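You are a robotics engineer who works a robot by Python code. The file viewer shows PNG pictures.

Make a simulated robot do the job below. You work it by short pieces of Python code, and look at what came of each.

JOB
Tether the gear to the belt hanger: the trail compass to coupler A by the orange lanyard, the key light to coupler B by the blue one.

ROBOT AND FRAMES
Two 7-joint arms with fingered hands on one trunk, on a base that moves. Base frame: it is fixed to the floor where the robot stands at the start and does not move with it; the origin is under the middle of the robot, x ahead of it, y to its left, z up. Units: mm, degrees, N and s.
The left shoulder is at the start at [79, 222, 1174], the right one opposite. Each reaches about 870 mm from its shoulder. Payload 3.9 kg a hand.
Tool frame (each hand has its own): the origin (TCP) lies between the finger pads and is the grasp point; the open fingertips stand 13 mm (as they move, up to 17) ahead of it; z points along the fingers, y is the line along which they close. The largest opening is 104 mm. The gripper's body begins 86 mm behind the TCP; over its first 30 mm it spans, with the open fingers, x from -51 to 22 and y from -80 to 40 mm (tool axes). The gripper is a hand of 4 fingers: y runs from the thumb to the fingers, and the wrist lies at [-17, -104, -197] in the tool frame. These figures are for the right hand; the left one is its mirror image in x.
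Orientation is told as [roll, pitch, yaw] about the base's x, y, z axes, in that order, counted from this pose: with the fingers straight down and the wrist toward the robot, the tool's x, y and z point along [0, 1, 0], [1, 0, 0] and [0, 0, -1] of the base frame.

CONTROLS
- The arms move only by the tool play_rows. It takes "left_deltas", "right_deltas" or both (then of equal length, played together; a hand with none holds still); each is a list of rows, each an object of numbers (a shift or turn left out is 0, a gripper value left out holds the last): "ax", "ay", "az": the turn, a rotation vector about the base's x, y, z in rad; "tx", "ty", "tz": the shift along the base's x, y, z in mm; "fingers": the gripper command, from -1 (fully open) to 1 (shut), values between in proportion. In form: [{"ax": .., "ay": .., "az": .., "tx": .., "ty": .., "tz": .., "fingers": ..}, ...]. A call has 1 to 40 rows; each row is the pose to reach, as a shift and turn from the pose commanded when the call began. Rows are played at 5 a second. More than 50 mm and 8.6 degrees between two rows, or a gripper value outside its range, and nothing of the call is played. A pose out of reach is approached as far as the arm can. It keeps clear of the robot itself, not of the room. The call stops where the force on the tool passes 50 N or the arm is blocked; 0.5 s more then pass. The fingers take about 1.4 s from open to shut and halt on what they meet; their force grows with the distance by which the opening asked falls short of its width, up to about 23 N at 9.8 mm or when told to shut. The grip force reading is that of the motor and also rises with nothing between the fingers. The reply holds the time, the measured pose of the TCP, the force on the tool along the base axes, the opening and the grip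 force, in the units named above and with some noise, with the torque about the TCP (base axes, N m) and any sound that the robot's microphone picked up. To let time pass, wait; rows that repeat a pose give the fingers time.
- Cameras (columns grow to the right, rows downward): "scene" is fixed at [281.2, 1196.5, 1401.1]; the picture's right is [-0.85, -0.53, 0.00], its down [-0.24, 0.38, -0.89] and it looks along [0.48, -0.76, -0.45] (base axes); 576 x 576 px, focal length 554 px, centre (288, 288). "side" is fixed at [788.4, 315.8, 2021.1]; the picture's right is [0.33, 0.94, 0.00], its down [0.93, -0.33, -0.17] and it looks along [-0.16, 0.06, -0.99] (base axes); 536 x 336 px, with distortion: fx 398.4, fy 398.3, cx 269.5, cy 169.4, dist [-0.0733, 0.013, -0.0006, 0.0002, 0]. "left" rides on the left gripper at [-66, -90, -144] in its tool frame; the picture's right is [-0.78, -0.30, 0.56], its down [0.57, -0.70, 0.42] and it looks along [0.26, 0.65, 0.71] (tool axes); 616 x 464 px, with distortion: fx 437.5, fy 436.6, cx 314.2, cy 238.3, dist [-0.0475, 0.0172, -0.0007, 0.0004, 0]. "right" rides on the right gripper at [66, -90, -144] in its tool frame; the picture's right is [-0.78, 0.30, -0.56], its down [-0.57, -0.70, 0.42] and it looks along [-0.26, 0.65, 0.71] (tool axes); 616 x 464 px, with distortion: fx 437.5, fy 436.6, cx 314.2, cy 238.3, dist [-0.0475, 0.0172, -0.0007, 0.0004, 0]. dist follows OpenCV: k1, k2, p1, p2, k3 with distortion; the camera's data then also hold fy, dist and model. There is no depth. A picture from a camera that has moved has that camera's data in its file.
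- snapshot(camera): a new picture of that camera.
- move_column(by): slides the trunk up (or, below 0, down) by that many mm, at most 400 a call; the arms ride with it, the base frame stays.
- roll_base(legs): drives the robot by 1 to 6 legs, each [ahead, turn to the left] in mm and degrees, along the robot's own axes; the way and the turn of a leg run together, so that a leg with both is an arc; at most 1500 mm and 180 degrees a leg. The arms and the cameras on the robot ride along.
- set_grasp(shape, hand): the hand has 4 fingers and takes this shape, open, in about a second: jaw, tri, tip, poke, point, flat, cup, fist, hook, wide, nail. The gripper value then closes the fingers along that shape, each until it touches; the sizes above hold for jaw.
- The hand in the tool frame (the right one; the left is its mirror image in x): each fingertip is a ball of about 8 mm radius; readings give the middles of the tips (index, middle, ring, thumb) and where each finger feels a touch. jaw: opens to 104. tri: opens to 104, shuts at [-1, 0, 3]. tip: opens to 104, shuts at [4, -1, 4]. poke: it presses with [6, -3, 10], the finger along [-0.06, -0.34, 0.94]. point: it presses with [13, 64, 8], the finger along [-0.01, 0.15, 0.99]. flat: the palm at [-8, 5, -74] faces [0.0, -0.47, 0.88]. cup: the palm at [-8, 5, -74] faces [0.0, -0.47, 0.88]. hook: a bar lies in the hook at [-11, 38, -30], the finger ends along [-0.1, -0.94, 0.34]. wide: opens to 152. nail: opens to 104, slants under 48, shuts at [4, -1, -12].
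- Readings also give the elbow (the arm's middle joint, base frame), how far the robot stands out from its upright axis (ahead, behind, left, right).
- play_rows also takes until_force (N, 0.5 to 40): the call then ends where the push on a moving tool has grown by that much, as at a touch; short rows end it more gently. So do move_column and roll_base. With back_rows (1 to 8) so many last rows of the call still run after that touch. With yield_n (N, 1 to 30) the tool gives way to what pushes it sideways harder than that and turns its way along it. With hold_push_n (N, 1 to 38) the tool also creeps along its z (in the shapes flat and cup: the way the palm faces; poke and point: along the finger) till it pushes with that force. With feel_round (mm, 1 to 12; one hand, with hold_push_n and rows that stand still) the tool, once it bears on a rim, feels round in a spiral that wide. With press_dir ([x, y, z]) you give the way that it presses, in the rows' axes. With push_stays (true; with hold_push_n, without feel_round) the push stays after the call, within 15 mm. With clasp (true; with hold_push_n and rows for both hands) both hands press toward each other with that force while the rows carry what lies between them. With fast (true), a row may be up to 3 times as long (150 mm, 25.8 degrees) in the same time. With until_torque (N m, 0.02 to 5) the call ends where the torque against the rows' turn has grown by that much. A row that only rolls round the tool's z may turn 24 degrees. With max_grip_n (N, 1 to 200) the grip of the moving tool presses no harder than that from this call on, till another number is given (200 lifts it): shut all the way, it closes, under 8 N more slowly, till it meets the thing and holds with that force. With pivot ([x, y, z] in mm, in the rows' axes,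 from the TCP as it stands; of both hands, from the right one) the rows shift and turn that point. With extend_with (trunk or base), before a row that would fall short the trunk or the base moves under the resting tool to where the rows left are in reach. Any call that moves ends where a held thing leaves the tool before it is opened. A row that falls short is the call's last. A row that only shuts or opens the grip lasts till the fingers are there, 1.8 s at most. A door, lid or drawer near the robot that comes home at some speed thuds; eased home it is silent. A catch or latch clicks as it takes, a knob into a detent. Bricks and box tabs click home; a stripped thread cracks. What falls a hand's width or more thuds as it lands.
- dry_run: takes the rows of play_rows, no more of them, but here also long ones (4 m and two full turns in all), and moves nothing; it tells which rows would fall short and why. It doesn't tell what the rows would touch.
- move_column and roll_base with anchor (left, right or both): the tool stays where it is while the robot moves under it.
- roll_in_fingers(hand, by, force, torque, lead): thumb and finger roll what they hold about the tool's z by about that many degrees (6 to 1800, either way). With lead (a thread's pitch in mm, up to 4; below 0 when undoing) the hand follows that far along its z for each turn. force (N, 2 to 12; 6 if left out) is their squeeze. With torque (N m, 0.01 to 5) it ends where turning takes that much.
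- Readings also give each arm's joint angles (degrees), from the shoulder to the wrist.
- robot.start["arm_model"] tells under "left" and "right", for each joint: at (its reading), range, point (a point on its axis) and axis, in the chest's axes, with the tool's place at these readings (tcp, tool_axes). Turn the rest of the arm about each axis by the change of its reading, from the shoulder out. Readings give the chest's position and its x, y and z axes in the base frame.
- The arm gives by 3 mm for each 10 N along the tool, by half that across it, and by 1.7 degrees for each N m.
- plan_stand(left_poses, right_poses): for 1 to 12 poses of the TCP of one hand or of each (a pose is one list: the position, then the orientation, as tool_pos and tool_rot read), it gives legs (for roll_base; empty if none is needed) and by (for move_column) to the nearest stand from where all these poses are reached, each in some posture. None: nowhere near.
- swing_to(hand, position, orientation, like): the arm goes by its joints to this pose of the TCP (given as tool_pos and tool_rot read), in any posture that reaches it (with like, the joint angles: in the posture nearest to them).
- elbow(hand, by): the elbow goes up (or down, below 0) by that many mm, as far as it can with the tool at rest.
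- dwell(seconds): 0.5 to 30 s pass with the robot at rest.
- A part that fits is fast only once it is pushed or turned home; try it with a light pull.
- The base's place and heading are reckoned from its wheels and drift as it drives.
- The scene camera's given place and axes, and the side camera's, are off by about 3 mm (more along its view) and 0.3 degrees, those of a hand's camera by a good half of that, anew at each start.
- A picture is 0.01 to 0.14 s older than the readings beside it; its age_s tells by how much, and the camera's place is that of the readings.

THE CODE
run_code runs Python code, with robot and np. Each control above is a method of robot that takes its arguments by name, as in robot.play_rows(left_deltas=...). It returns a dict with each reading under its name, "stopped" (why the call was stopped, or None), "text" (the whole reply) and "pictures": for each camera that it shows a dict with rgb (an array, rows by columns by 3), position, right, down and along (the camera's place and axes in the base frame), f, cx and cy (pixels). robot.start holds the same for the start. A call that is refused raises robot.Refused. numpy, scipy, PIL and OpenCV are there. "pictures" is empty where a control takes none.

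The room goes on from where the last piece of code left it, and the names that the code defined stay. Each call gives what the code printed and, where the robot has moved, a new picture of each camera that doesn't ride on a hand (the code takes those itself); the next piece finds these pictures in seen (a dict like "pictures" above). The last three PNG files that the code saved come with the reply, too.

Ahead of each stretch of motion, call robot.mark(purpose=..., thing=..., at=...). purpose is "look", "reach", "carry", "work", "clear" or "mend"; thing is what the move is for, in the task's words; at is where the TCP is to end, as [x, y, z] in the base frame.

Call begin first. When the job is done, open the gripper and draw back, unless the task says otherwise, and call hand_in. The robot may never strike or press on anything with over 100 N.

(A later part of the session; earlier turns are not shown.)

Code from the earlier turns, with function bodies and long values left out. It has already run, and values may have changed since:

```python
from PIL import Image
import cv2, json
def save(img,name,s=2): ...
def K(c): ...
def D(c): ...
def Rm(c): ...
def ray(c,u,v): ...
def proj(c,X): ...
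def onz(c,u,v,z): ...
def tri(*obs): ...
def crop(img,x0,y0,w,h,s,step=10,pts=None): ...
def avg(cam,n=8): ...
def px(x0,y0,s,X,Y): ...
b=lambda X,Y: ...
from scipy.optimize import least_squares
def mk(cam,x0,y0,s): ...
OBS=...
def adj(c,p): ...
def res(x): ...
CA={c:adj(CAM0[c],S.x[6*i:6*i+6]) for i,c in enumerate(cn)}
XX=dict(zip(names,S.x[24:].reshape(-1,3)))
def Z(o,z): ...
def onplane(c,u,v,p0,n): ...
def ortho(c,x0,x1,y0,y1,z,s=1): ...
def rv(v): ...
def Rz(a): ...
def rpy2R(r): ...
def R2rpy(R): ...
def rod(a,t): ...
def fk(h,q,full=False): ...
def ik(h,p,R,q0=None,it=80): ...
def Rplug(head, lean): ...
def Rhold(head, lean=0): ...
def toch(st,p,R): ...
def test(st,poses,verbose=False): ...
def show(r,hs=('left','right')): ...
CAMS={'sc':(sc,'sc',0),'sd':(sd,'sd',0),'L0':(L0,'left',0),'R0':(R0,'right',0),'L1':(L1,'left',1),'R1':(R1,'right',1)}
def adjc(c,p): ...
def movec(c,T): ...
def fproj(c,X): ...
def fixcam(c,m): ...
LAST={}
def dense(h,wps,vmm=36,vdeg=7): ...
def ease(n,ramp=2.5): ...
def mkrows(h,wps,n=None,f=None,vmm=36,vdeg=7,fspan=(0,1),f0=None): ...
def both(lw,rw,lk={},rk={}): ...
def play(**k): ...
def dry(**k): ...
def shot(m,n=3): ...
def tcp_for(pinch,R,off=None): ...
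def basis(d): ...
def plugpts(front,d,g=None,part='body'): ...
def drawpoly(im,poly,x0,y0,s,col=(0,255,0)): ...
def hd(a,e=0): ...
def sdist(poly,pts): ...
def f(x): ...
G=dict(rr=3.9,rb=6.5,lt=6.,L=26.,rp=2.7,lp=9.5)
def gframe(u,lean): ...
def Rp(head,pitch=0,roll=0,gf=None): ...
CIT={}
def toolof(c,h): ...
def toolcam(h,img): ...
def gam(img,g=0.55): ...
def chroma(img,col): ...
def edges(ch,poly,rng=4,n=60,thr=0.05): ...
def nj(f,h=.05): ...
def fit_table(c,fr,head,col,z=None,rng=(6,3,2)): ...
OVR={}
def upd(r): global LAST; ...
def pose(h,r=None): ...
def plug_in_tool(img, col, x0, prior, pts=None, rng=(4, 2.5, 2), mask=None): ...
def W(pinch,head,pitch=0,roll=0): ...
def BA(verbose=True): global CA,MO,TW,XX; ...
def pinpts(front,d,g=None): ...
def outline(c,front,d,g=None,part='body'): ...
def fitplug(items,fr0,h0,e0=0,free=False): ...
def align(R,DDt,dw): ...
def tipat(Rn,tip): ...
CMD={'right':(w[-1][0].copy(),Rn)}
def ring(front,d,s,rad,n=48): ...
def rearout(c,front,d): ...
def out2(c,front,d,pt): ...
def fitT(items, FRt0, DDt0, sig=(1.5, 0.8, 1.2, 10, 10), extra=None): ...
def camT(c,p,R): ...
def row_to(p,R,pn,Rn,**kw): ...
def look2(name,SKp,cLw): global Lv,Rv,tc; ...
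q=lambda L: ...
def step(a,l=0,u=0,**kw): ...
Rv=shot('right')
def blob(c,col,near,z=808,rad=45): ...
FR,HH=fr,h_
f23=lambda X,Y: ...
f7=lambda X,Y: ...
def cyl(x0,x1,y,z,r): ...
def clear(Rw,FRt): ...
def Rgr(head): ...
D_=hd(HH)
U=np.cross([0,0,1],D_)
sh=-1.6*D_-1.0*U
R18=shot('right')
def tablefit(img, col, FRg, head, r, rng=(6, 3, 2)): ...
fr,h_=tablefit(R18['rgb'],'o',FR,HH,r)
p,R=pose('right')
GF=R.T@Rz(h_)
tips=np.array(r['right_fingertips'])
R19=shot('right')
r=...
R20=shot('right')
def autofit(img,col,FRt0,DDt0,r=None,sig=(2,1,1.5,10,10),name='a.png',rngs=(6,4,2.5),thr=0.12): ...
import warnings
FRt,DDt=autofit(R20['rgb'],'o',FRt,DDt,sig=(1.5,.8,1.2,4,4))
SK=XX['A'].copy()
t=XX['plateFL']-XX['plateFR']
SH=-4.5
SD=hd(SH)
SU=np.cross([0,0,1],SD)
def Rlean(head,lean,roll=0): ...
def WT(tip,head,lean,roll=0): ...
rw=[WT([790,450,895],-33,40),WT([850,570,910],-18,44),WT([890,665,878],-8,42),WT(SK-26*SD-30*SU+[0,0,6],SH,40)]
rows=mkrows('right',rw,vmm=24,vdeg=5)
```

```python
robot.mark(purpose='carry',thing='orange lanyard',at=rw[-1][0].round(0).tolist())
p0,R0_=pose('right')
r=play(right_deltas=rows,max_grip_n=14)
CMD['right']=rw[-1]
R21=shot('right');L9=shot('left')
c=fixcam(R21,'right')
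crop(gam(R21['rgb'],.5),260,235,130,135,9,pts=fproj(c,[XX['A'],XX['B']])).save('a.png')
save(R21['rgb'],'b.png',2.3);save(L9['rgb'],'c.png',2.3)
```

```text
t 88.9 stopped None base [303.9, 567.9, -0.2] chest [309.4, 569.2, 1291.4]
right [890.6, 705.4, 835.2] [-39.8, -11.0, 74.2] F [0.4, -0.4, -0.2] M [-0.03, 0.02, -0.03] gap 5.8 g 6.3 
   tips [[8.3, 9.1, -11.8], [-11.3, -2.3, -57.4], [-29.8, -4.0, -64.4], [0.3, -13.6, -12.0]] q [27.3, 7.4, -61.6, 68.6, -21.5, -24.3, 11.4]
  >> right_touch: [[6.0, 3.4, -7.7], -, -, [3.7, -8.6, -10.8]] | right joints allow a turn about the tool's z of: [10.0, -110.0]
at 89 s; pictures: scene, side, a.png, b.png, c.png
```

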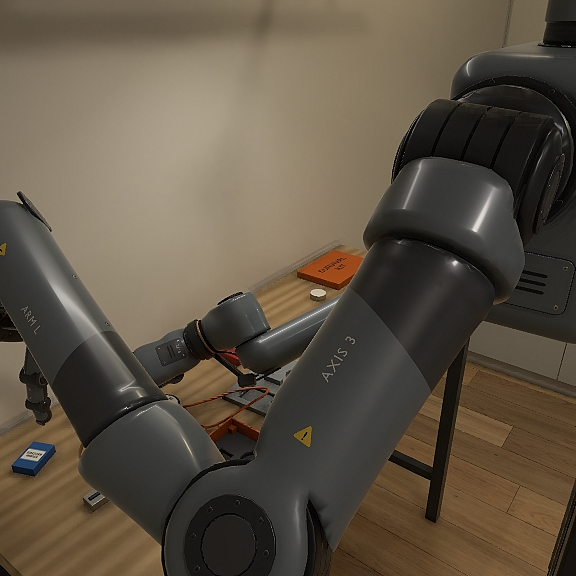

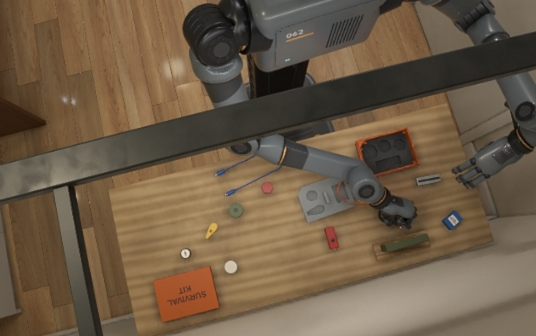

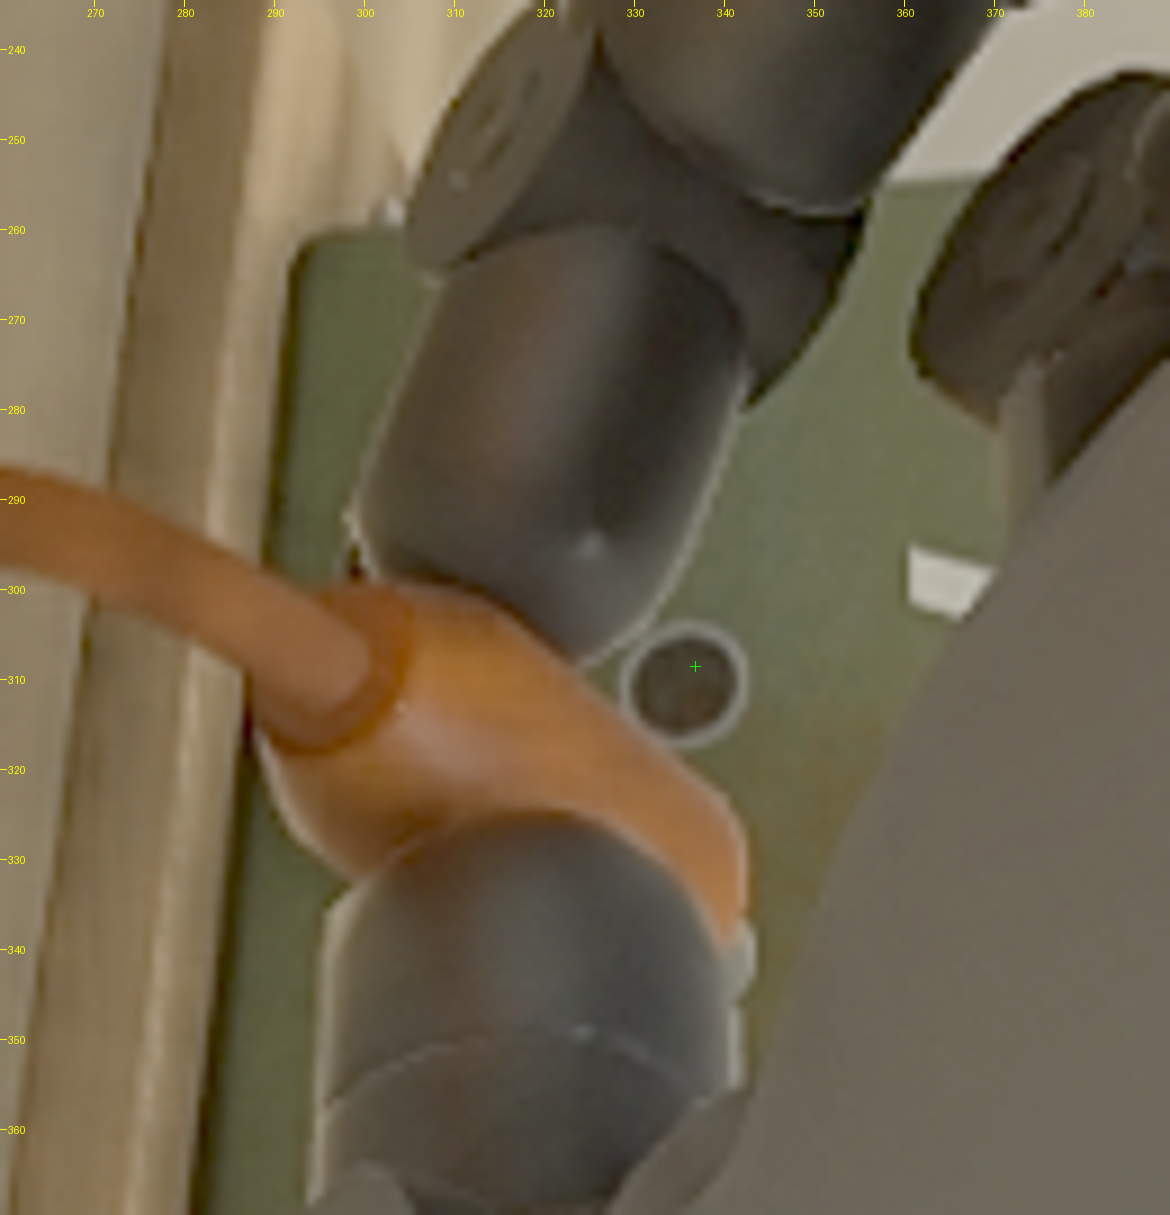

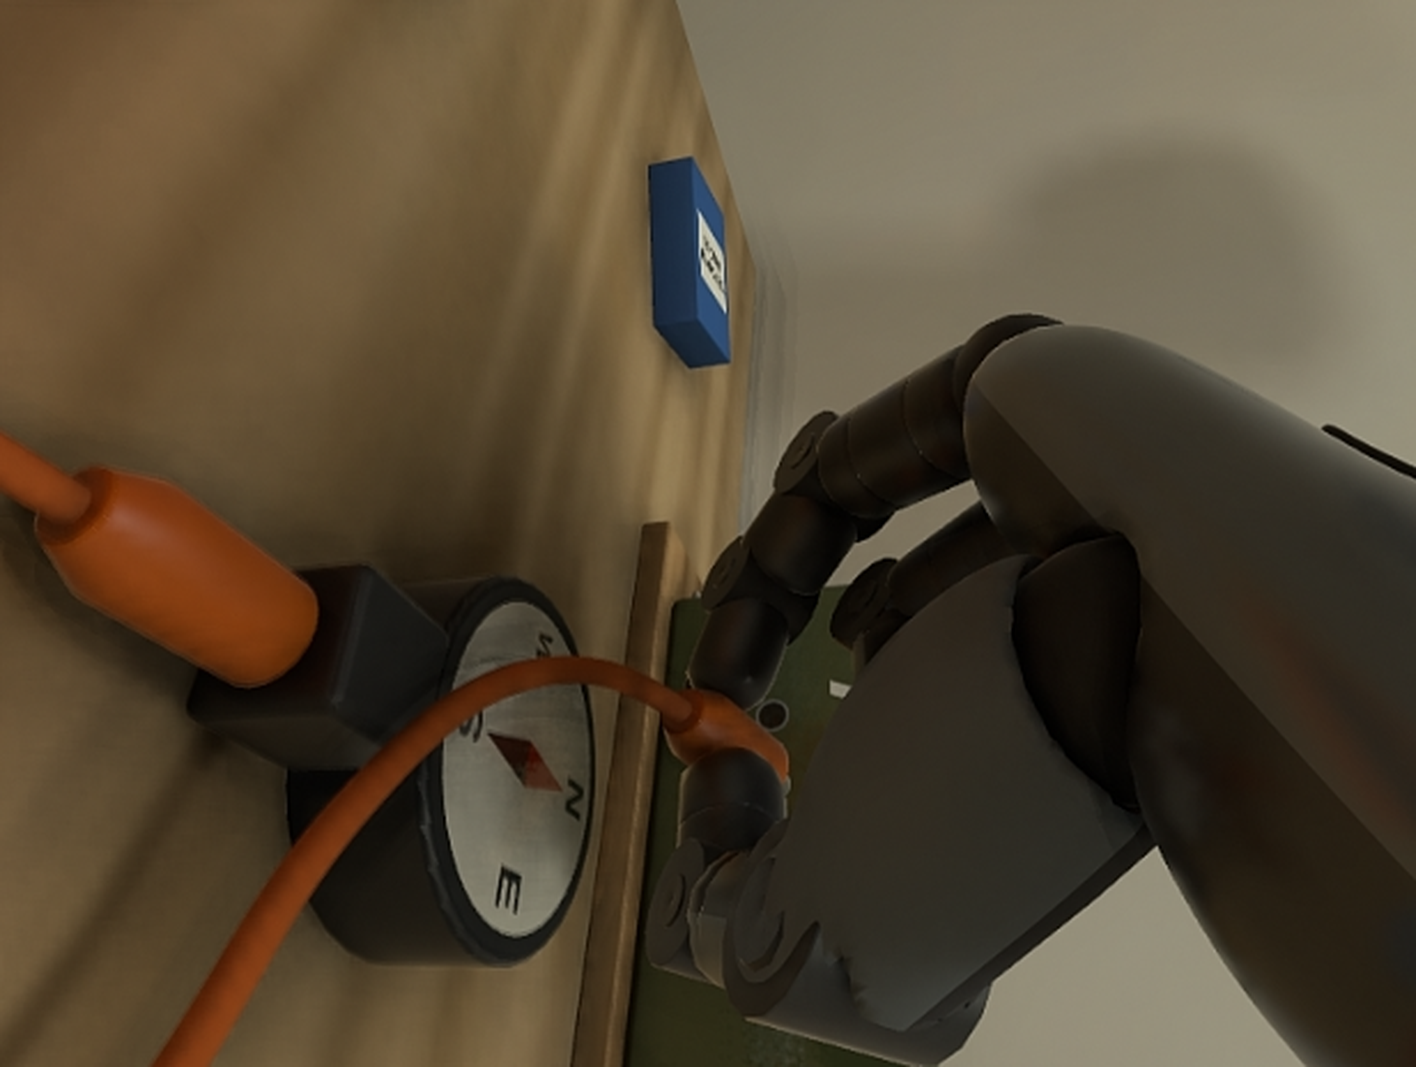

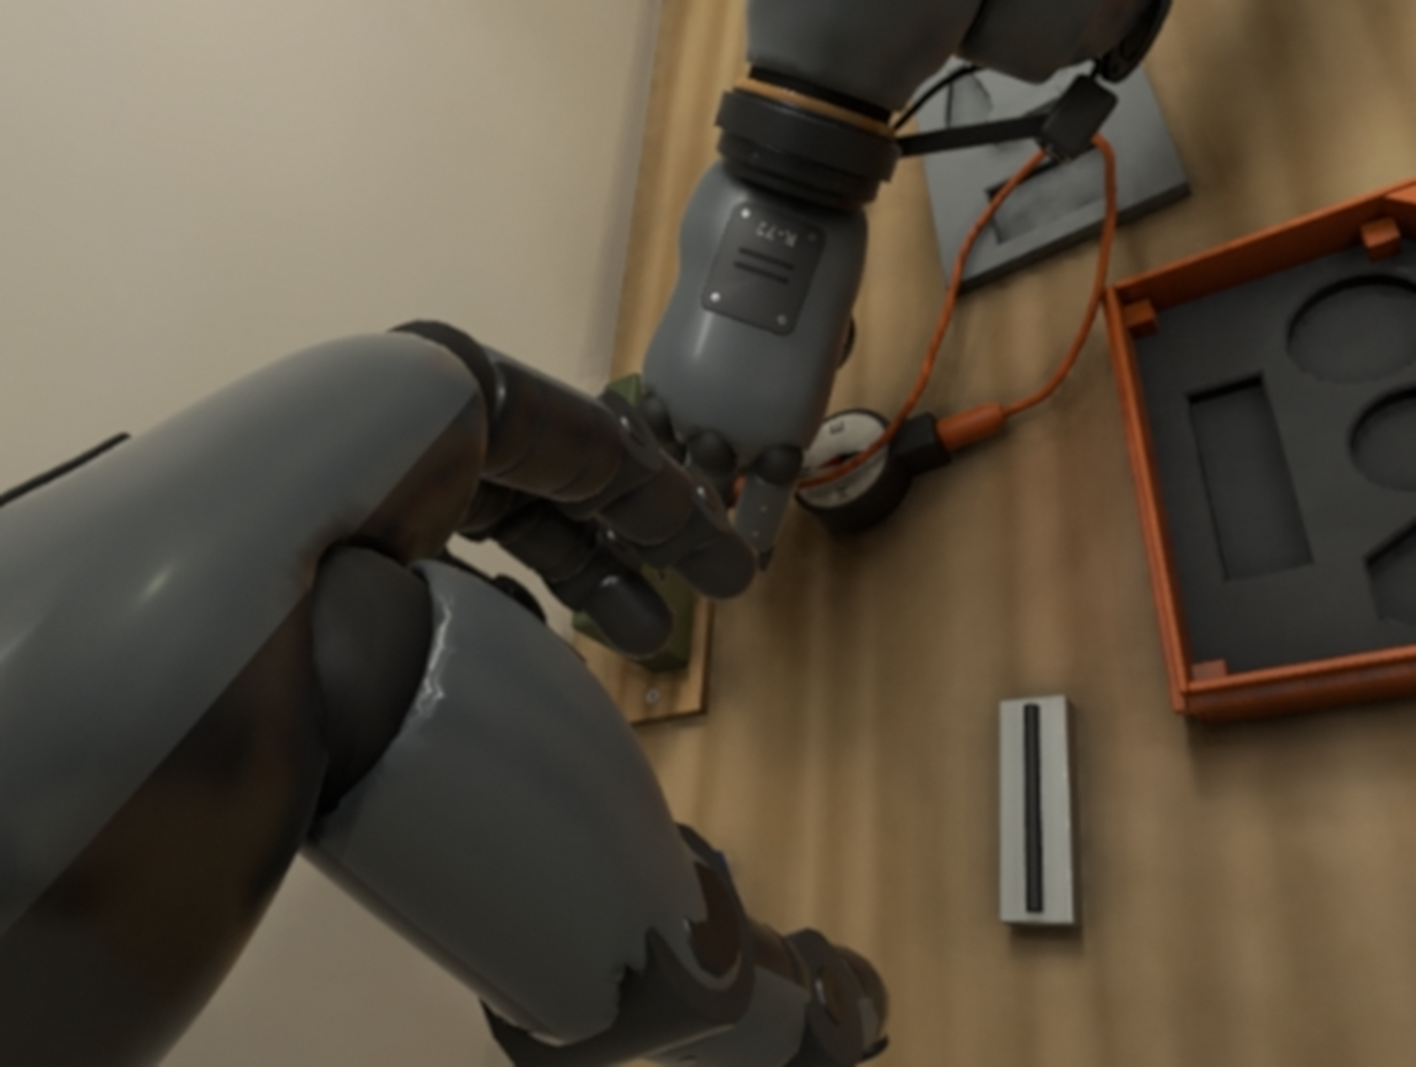

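```python
CAMS['R21']=(R21,'right',1)
ra=mk('R21',260,235,9);rb=mk('R21',0,0,2.3)
OBS['A'].append(ra(684,683));OBS['label'].append(rb(712,260));OBS['plateFL'].append(rb(667,521))
BA(['A','B','label','plateFL'])
p,R=toolof(adjc(CA['R21'],-MO['right']),'right');print(p,R2rpy(R),CMD['right'][0],toolof(R21,'right')[0],pose('right')[0])
tc=toolcam('right',R21['rgb'])
q=lambda L:[px(260,235,9,*a) for a in L]
eb=q([(340,590),(380,582),(440,588),(485,600),(530,628),(590,680),(650,733),(720,795),(745,850),(744,900),(246,700),(262,765),(290,822),(325,858)])
er=q([(385,588),(409,625),(405,685),(370,733),(320,754),(275,742)])
ep=q([(752,935),(756,965),(745,992)])
FRt,DDt=fitT([(tc,'body',eb),(tc,'rear',er),(tc,'pin',ep)],FRt,DDt,sig=(1.5,.8,1.2,10,10))
im=crop(gam(R21['rgb']),270,285,90,80,11)
for pt in['body','pin','rear']: drawpoly(im,out2(tc,FRt,DDt,pt),270,285,11,(0,255,255))
im.save('a.png')
SK=XX['A'].copy();d=R@DDt;t=p+R@(FRt+G['lp']*DDt)-SK
print('plug head,pitch',np.degrees([np.arctan2(d[1],d[0]),np.arcsin(d[2])]),'tip rel',t@SD,t@SU,t[2],FRt)
for ln in [36,40,44,47,50]: print(ln,clear(Rlean(0,ln),FRt-13*DDt+13*Rlean(0,ln).T@[1,0,0]))
```

```text
{'sc': array([-0.13,  0.11, -0.96, -0.11,  0.13,  0.12]), 'sd': array([ 0.58, -0.03,  1.7 , -0.  ,  0.41, -0.03]), 'left': array([ 0.43, -1.1 , -1.43,  0.06,  0.1 ,  0.02]), 'right': array([-0.67, -0.87, -1.42, -0.03,  0.08, -0.13])} [4.72 4.64 0.36] 33.64319106671498
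label [933.  876.6 814.7] [[0.1, 0.2], [-0.1, -0.2], [-0.2, 0.2], [0.2, -0.1], [0.0, 0.4]]
A [933.2 729.4 836.6] [[0.0, -0.0], [0.0, -0.0], [0.1, -0.0]]
B [928.4 669.6 836.7] [[-0.1, 0.2], [0.1, -0.1], [0.1, 0.0]]
plateFL [932.2 783.8 807.6] [[-0.0, -1.6], [0.0, -0.2], [-0.1, -0.2]]
[891.2 706.1 836. ] [-40.  -11.1  74.1] [890.4 705.7 836. ] [890.9 706.2 836.3] [890.6 705.4 835.2]
change [ 0.2 -0.5 -0.4  2.8  4.7] abs yaw,pitch [-0.3  7.4] sd [1.  0.5 0.5 0.7 0.6] maxres 1.0
plug head,pitch [-5.1 15.2] tip rel -26.308443624661308 -28.265175293062754 8.827734385040571 [-7.9  0.5 -2.3]
36 {'midPIP': -2.1, 'midDIP': 6.5, 'ringPIP': 2.0, 'ringDIP': 9.4, 'idxDIP': 5.5, 'thIP': 10.5, 'knuck': 45.4}
40 {'midPIP': -0.4, 'midDIP': 8.5, 'ringPIP': 3.6, 'ringDIP': 11.4, 'idxDIP': 6.3, 'thIP': 10.8, 'knuck': 47.3}
44 {'midPIP': 1.7, 'midDIP': 10.6, 'ringPIP': 5.8, 'ringDIP': 13.5, 'idxDIP': 7.1, 'thIP': 11.1, 'knuck': 49.4}
47 {'midPIP': 3.4, 'midDIP': 12.1, 'ringPIP': 7.4, 'ringDIP': 15.1, 'idxDIP': 7.7, 'thIP': 11.3, 'knuck': 50.9}
50 {'midPIP': 5.1, 'midDIP': 13.7, 'ringPIP': 9.2, 'ringDIP': 16.7, 'idxDIP': 8.3, 'thIP': 11.5, 'knuck': 52.5}
at 89 s; pictures: a.png
```

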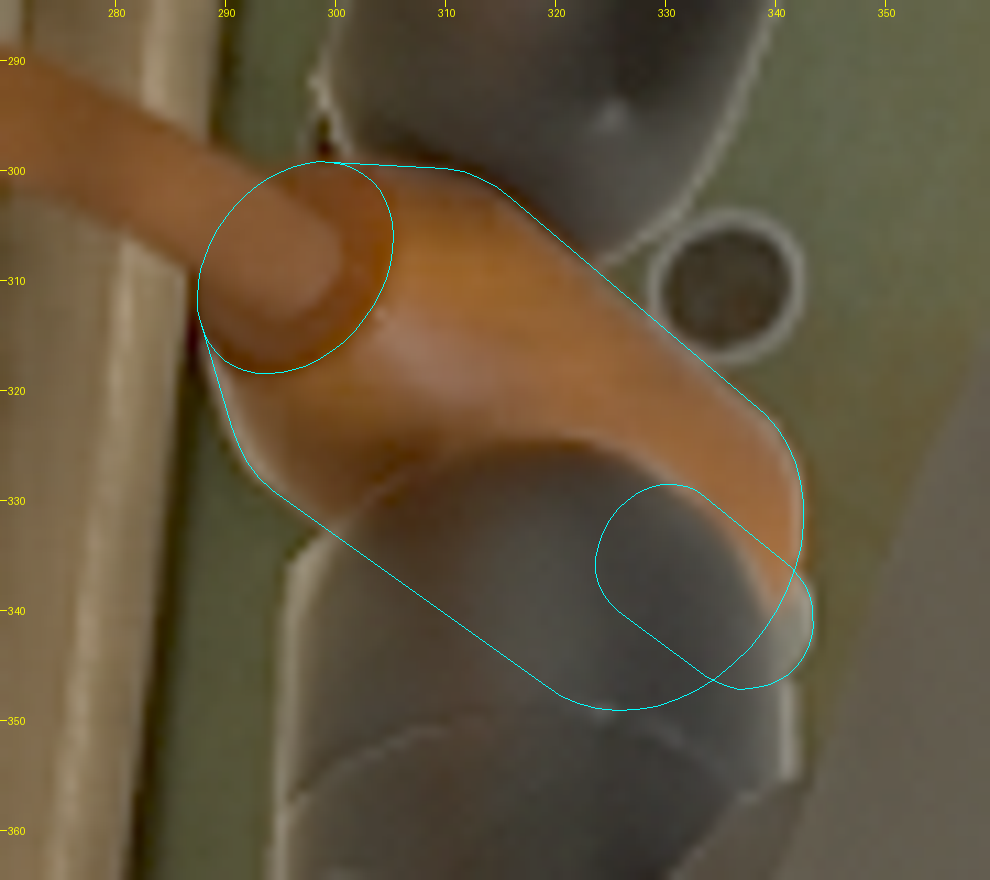

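```python
OVR['right']=(p,R)
w=[WT(SK-17*SD-8*SU+[0,0,2],SH,33),WT(SK-6*SD,SH,31)]
rows=mkrows('right',w,vmm=10,vdeg=3)
d=robot.dry_run(right_deltas=rows+[row_to(p,R,*WT(SK+10*SD+[0,0,8],SH,47))]);print(d['text'])
robot.mark(purpose='carry',thing='orange lanyard',at=w[-1][0].round(0).tolist())
r=play(right_deltas=rows);CMD['right']=w[-1]
def aim(name='a.png'):
    global Rv,tc
    Rv=shot('right');tc=toolcam('right',Rv['rgb']);p,R=CMD['right']
    print('cmd',p,'read',pose('right')[0],toolof(Rv,'right')[0])
    im=crop(gam(Rv['rgb'],.5),270,285,95,85,12)
    im.save('b.png')
    for pt in['body','pin','rear']: drawpoly(im,out2(tc,FRt,DDt,pt),270,285,12,(0,255,255))
    drawpoly(im,fproj(tc,(ring(SK,SD,0,3.6)-p)@R),270,285,12,(255,255,0));im.save(name)
aim()
```

```text
every row is in reach
right fingertips at the last pose, as now bent (base frame): [[919.0, 742.0, 837.0], [894.0, 727.0, 878.0], [901.0, 719.0, 896.0], [917.0, 717.0, 839.0]]
t 90.7 stopped None base [303.9, 567.9, -0.2] chest [309.5, 569.1, 1291.4]
right [911.5, 732.8, 828.3] [-30.7, -9.2, 73.0] F [-0.1, 0.1, 1.0] M [-0.03, 0.0, 0.03] gap 5.8 g 5.8 
   tips [[8.3, 7.9, -12.2], [-11.3, -2.3, -57.4], [-29.8, -4.0, -64.4], [0.7, -14.6, -14.0]] q [38.8, 4.1, -66.7, 59.9, 0.8, -25.0, 7.8]
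  >> right_touch: [[6.9, 3.5, -9.7], -, -, [3.6, -7.9, -11.3]] | right joints allow a turn about the tool's z of: [10.0, -30.0]
cmd [912.4 732.8 829.4] read [911.5 732.8 828.3] [912.4 732.9 829.3]
at 91 s; pictures: scene, side, b.png, a.png
```

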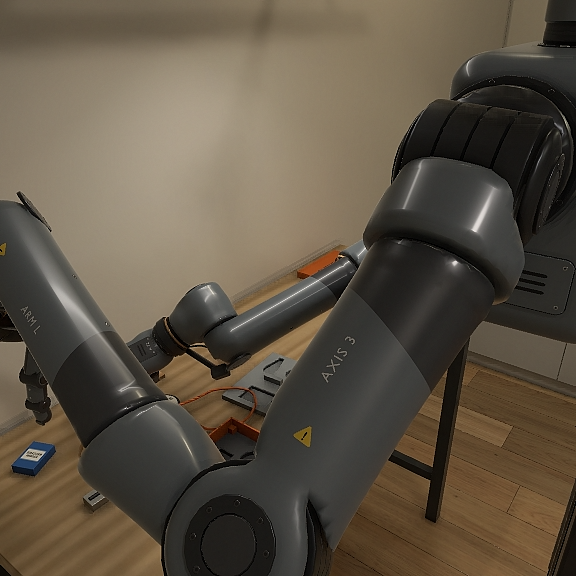

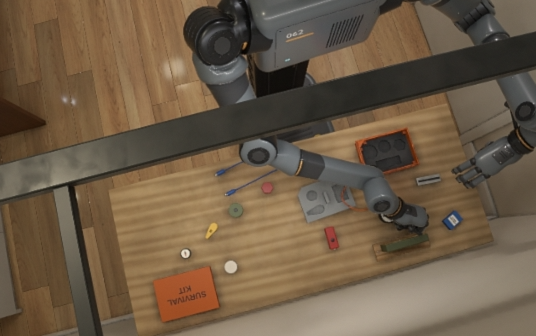

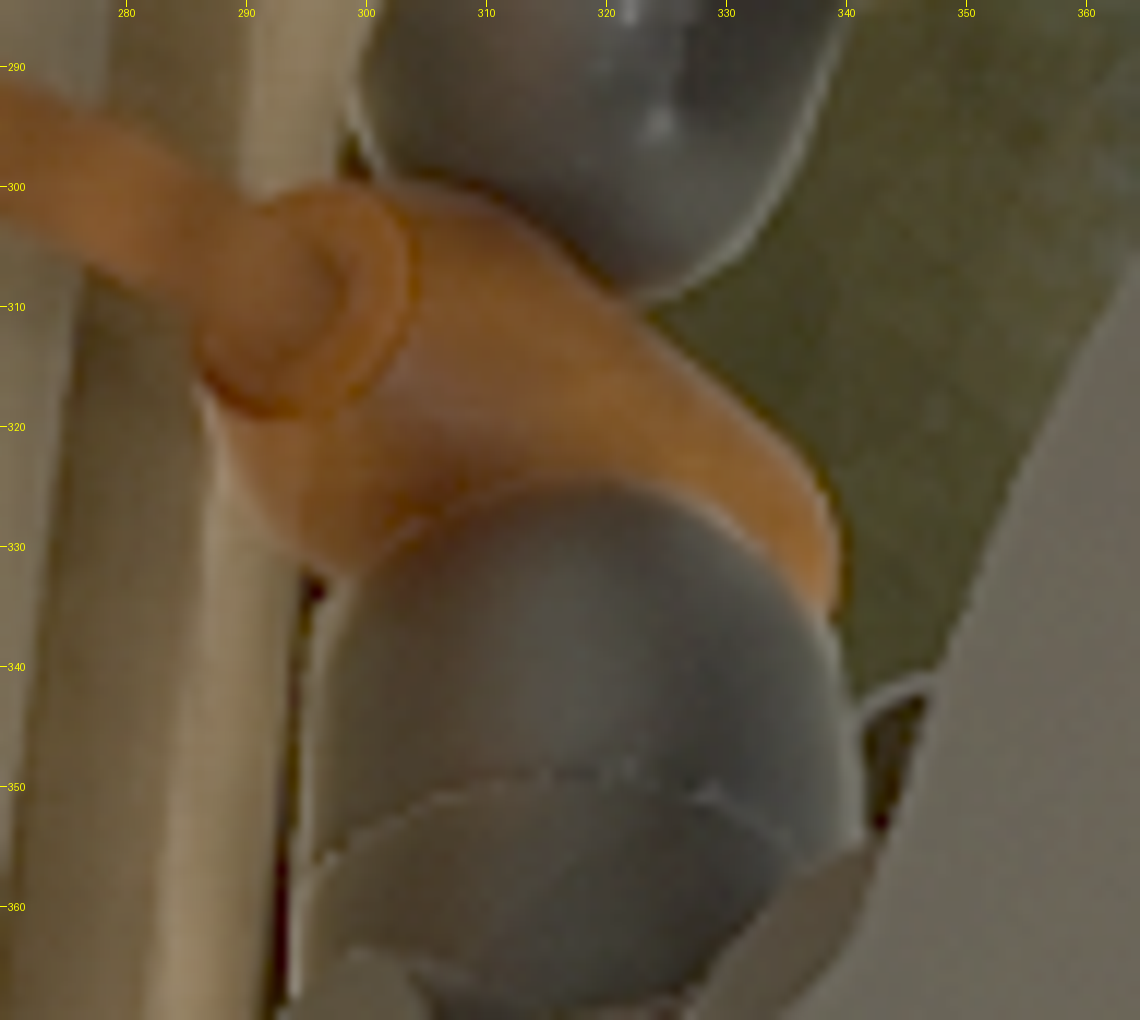

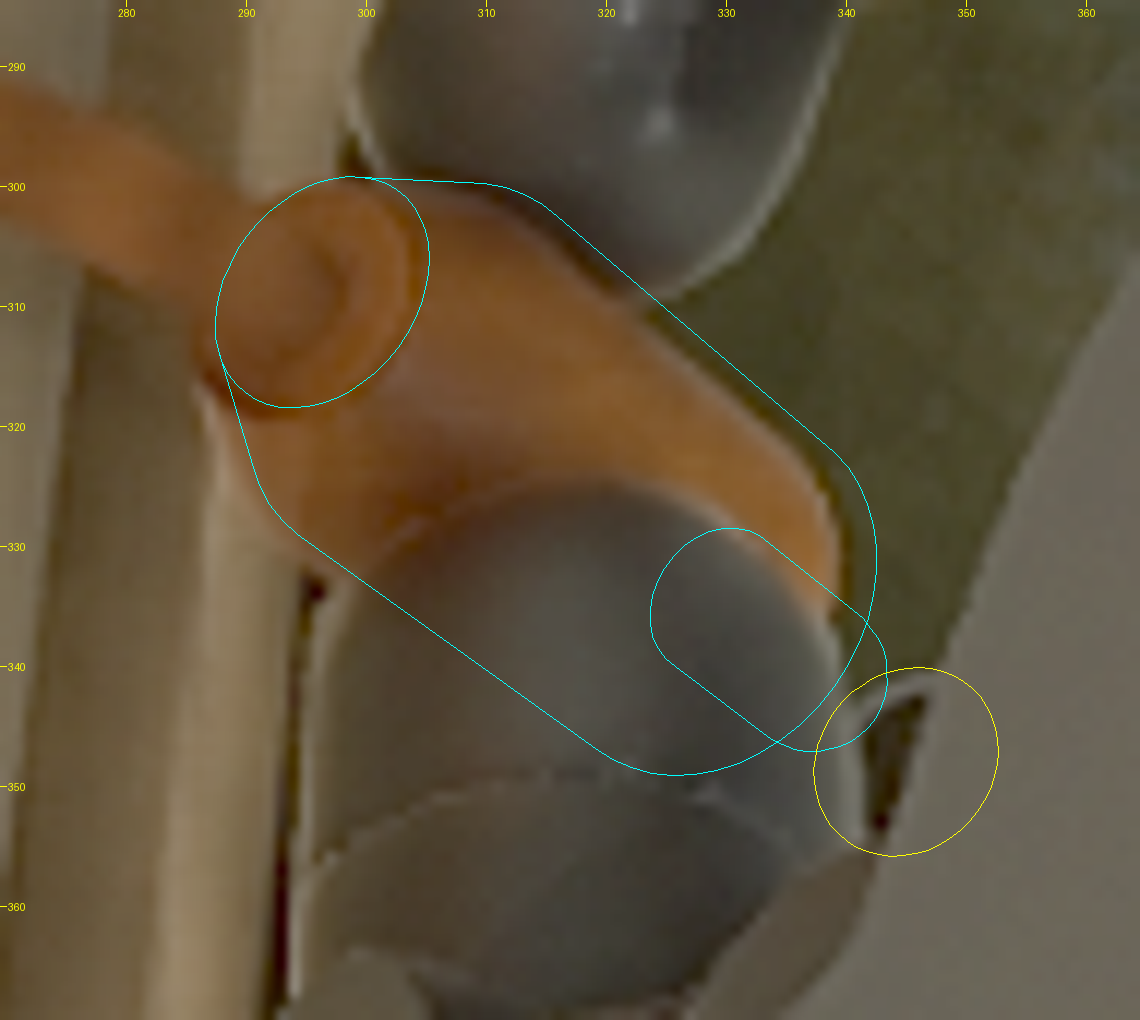

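```python
q=lambda L:[px(270,285,12,*a) for a in L]
eb=q([(300,187),(350,182),(420,187),(480,198),(525,225),(580,268),(660,328),(740,392),(805,452),(836,515),(838,590),(192,360),(208,415),(235,490),(275,540),(320,572)])
er=q([(385,195),(416,245),(412,315),(370,382),(310,414),(255,417),(215,392)])
FRt,DDt=fitT([(tc,'body',eb),(tc,'rear',er)],FRt,DDt,sig=(1.0,.8,1.2,10,10))
p,R=CMD['right']
def fitring(pts,SKg,p,R):
    def f(x):
        poly=cv2.convexHull(fproj(tc,(ring(SKg+x[0]*SU+[0,0,x[1]],SD,0,3.4)-p)@R).astype('f4'))[:,0]
        return np.r_[sdist(poly,pts)/.4,x/1.0]
    S=least_squares(f,np.zeros(2),jac=nj(f));print('ring shift left,up',S.x);return SKg+S.x[0]*SU+[0,0,S.x[1]]
SK2=fitring(q([(862,712),(882,696),(905,685),(928,680)]),SK,p,R)
d=R@DDt;t=p+R@(FRt+G['lp']*DDt)-SK2
print('plug head,pitch',np.degrees([np.arctan2(d[1],d[0]),np.arcsin(d[2])]),'tip rel',t@SD,t@SU,t[2],FRt)
im=crop(gam(Rv['rgb'],.5),270,285,95,85,10)
for pt in['body','pin','rear']: drawpoly(im,out2(tc,FRt,DDt,pt),270,285,10,(0,255,255))
drawpoly(im,fproj(tc,(ring(SK2,SD,0,3.4)-p)@R),270,285,10,(255,255,0));im.save('a.png')
```

```text
change [-0.3 -0.1 -0.9  1.8 -2.3] abs yaw,pitch [1.5 5.1] sd [0.8 0.4 0.4 1.  0.8] maxres 0.9
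ring shift left,up [-0.4  0.6]
plug head,pitch [-2.9  3.9] tip rel -6.2849103982402 1.016727249362659 -2.325221567998142 [-6.9  0.5 -1.3]
at 91 s; pictures: a.png
```

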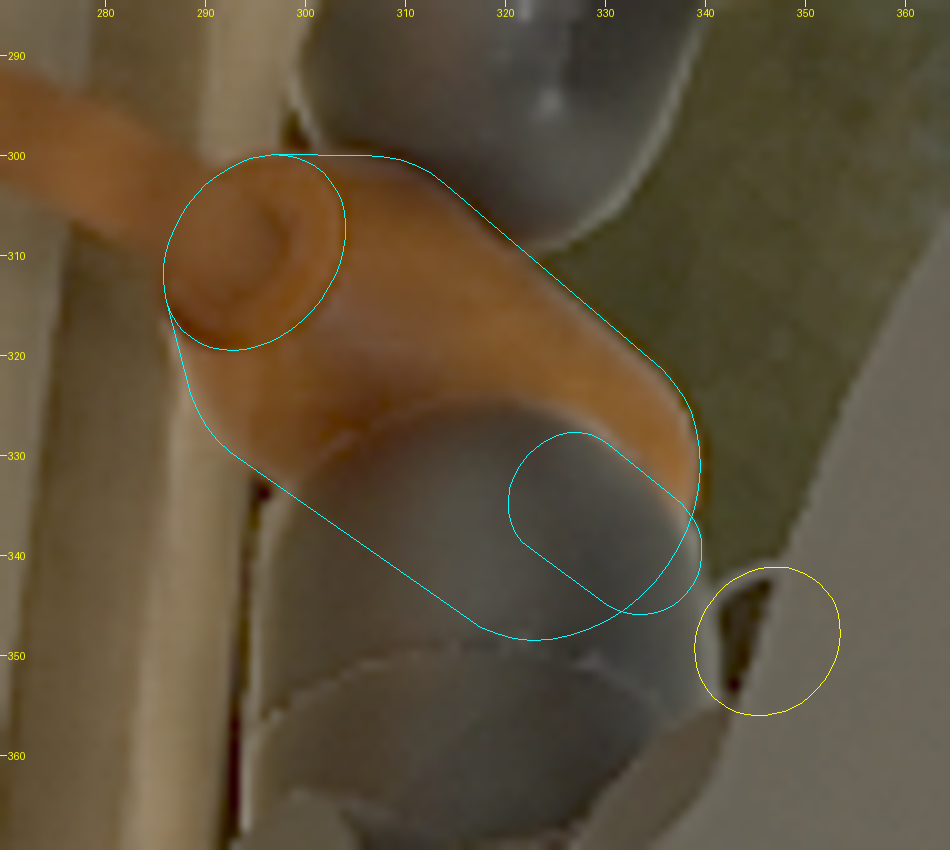

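```python
SK=SK2;OVR['right']=CMD['right'];p,R=CMD['right']
rows=[row_to(p,R,*WT(SK+s*SD+[0,0,u],SH,l)) for s,u,l in [(-5,-1,32),(-3.5,0,33),(-2,0,33),(-.7,0,33),(.6,0,33),(1.8,0,33),(3,0,33),(4.2,0,33),(4.2,0,33),(4.2,0,33)]]
robot.mark(purpose='work',thing='orange lanyard into coupler A',at=WT(SK+10*SD,SH,33)[0].round(0).tolist())
r=play(right_deltas=rows,until_force=3.5)
CMD['right']=WT(SK+4.2*SD,SH,33) if not r['stopped'] else pose('right')
aim()
p,R=pose('right');t=p+R@(FRt+G['lp']*DDt)-SK;print('tip rel',t@SD,t@SU,t[2])
```

```text
t 93.9 stopped None base [303.8, 567.9, -0.2] chest [308.8, 569.1, 1291.4]
right [921.1, 730.1, 830.0] [-32.8, -9.4, 73.3] F [-2.9, -0.5, -1.0] M [-0.02, 0.01, 0.01] gap 6.3 g 13.8 
   tips [[8.1, 8.2, -13.2], [-11.3, -2.3, -57.4], [-29.8, -4.0, -64.4], [0.0, -14.2, -13.1]] q [38.9, 3.4, -65.8, 57.8, -1.8, -23.4, 7.9]
  >> left_mean force: [0.0, -0.14, -0.06] | right_mean force: [-3.08, 0.12, -0.05] | right_touch: [[5.5, 4.2, -8.1], -, -, [2.4, -8.0, -8.5]] | right joints allow a turn about the tool's z of: [10.0, -30.0]
cmd [922.9 730.9 831.2] read [921.1 730.1 830. ] [920.9 731.1 830.7]
tip rel 2.467674908606037 -0.8697552315535646 -1.3096350185019219
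at 94 s; pictures: scene, side, b.png, a.png
```

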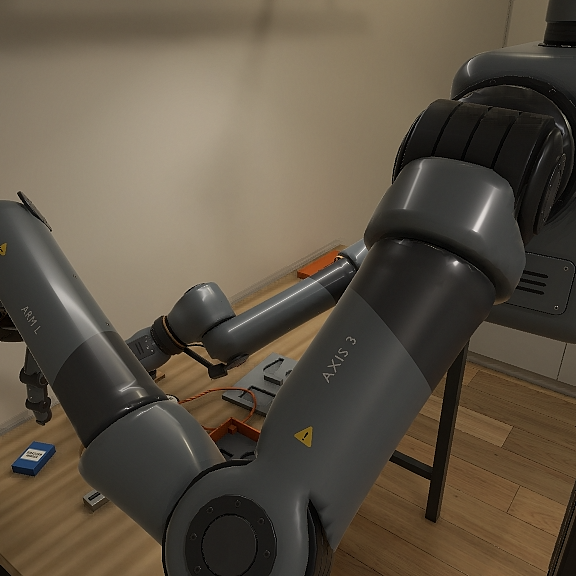

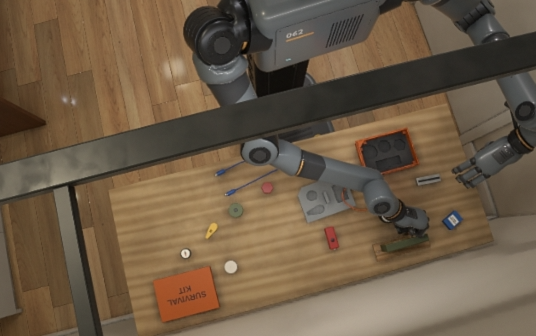

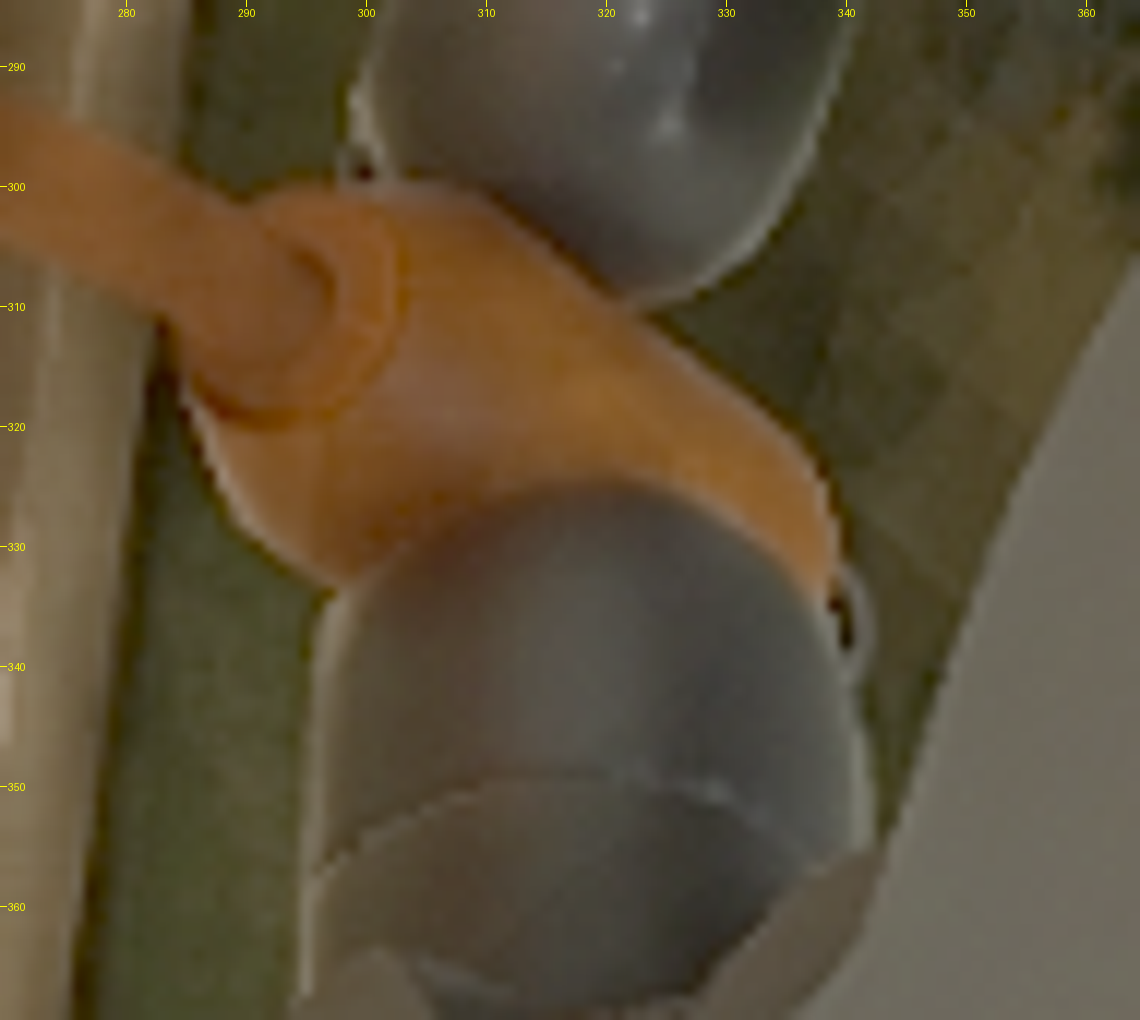

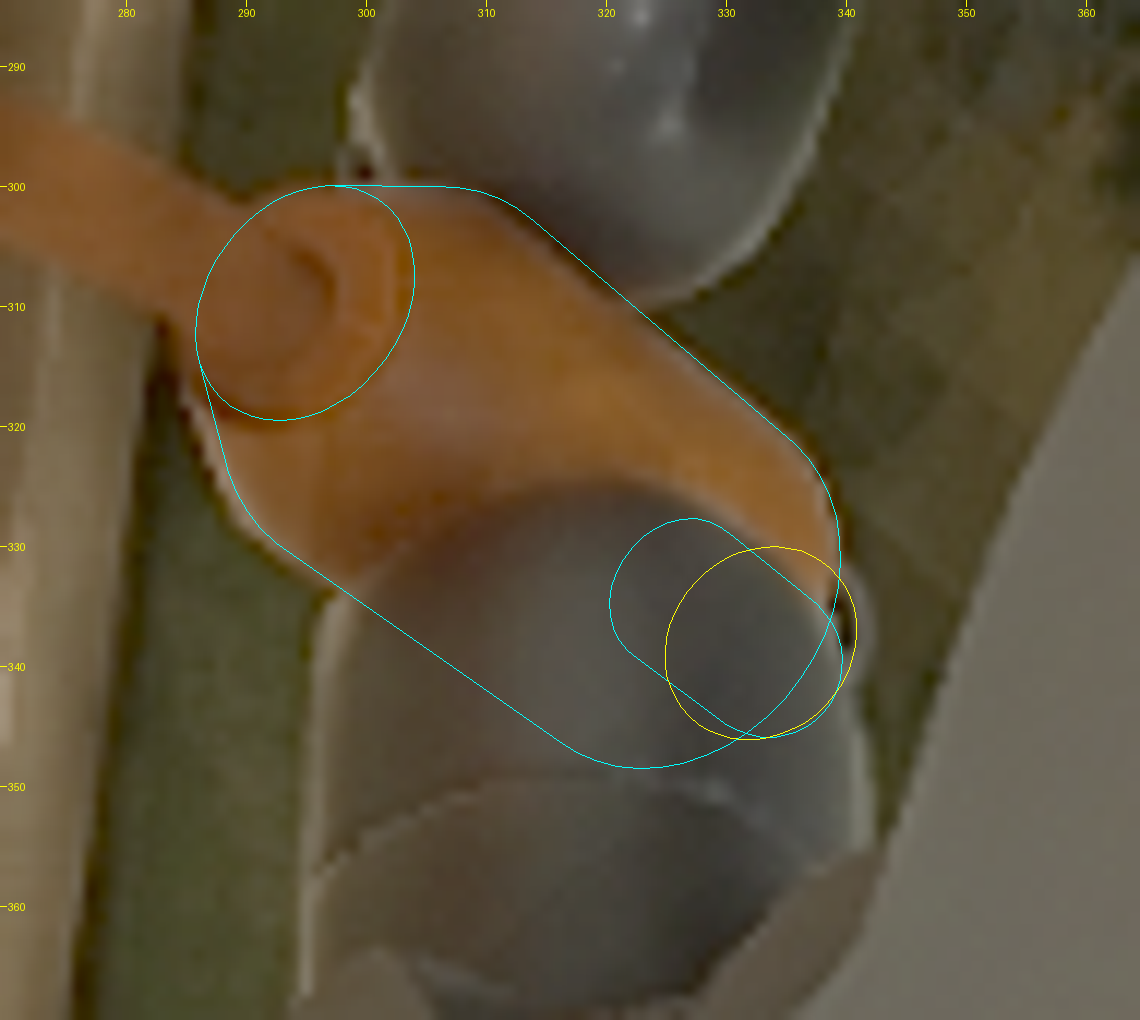

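```python
Cp=FRt-15*DDt;LP=15+G['lp']
def WP(s,dz,lean,dl=0): R=Rlean(SH,lean);return (SK+(s-LP)*SD+dl*SU+[0,0,dz]-R@Cp,R)
p,R=CMD['right'];t=p+R@Cp-SK;print('pinch now',t@SD+LP,t@SU,t[2])
dl=t@SU
seq=[(4.8,-1.8,34),(5.4,-1.0,36),(6,-.4,38),(6.5,0,40),(7,0,42),(7.5,0,44),(8,0,45.5),(8.5,0,46),(8.5,0,46),(8.5,0,46)]
rows=[row_to(p,R,*WP(s,z,l,dl*.5)) for s,z,l in seq]
print(robot.dry_run(right_deltas=rows)['text'])
r=play(right_deltas=rows,until_force=8)
CMD['right']=WP(8.5,0,46,dl*.5) if not r['stopped'] else pose('right')
aim()
p,R=pose('right');t=p+R@Cp-SK;print('pinch now',t@SD+LP,t@SU,t[2])
save(np.hstack([shot('left')['rgb'],Rv['rgb']]),'c.png',1.4)
```

```text
pinch now 4.343360259965049 -0.6718828797494352 -2.5757369619187784
every row is in reach
right fingertips at the last pose, as now bent (base frame): [[915.0, 740.0, 840.0], [892.0, 726.0, 882.0], [899.0, 719.0, 899.0], [914.0, 717.0, 841.0]]
t 96.1 stopped None base [303.9, 567.9, -0.2] chest [306.6, 569.6, 1291.9]
right [924.5, 731.0, 836.1] [-45.5, -12.1, 75.5] F [-6.1, 0.0, -0.7] M [0.03, -0.06, 0.0] gap 6.0 g 14.0 
   tips [[8.1, 8.2, -13.2], [-11.3, -2.3, -57.4], [-29.8, -4.0, -64.4], [0.5, -14.2, -13.3]] q [29.5, -2.7, -53.7, 50.9, -42.7, -14.5, 21.6]
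  >> left_mean force: [-0.13, -0.13, 0.33] | right_mean force: [-5.83, -0.28, -0.11] | right_touch: [[7.4, 3.4, -7.7], -, -, [3.9, -8.6, -7.8]] | right joints allow a turn about the tool's z of: [0.0, 0.0]
cmd [927.6 730.9 836.2] read [924.5 731.  836.1] [925.3 730.3 835.7]
pinch now 5.417592830110728 -0.4633730594225708 0.019097550522701567
at 96 s; pictures: scene, side, b.png, a.png, c.png
```

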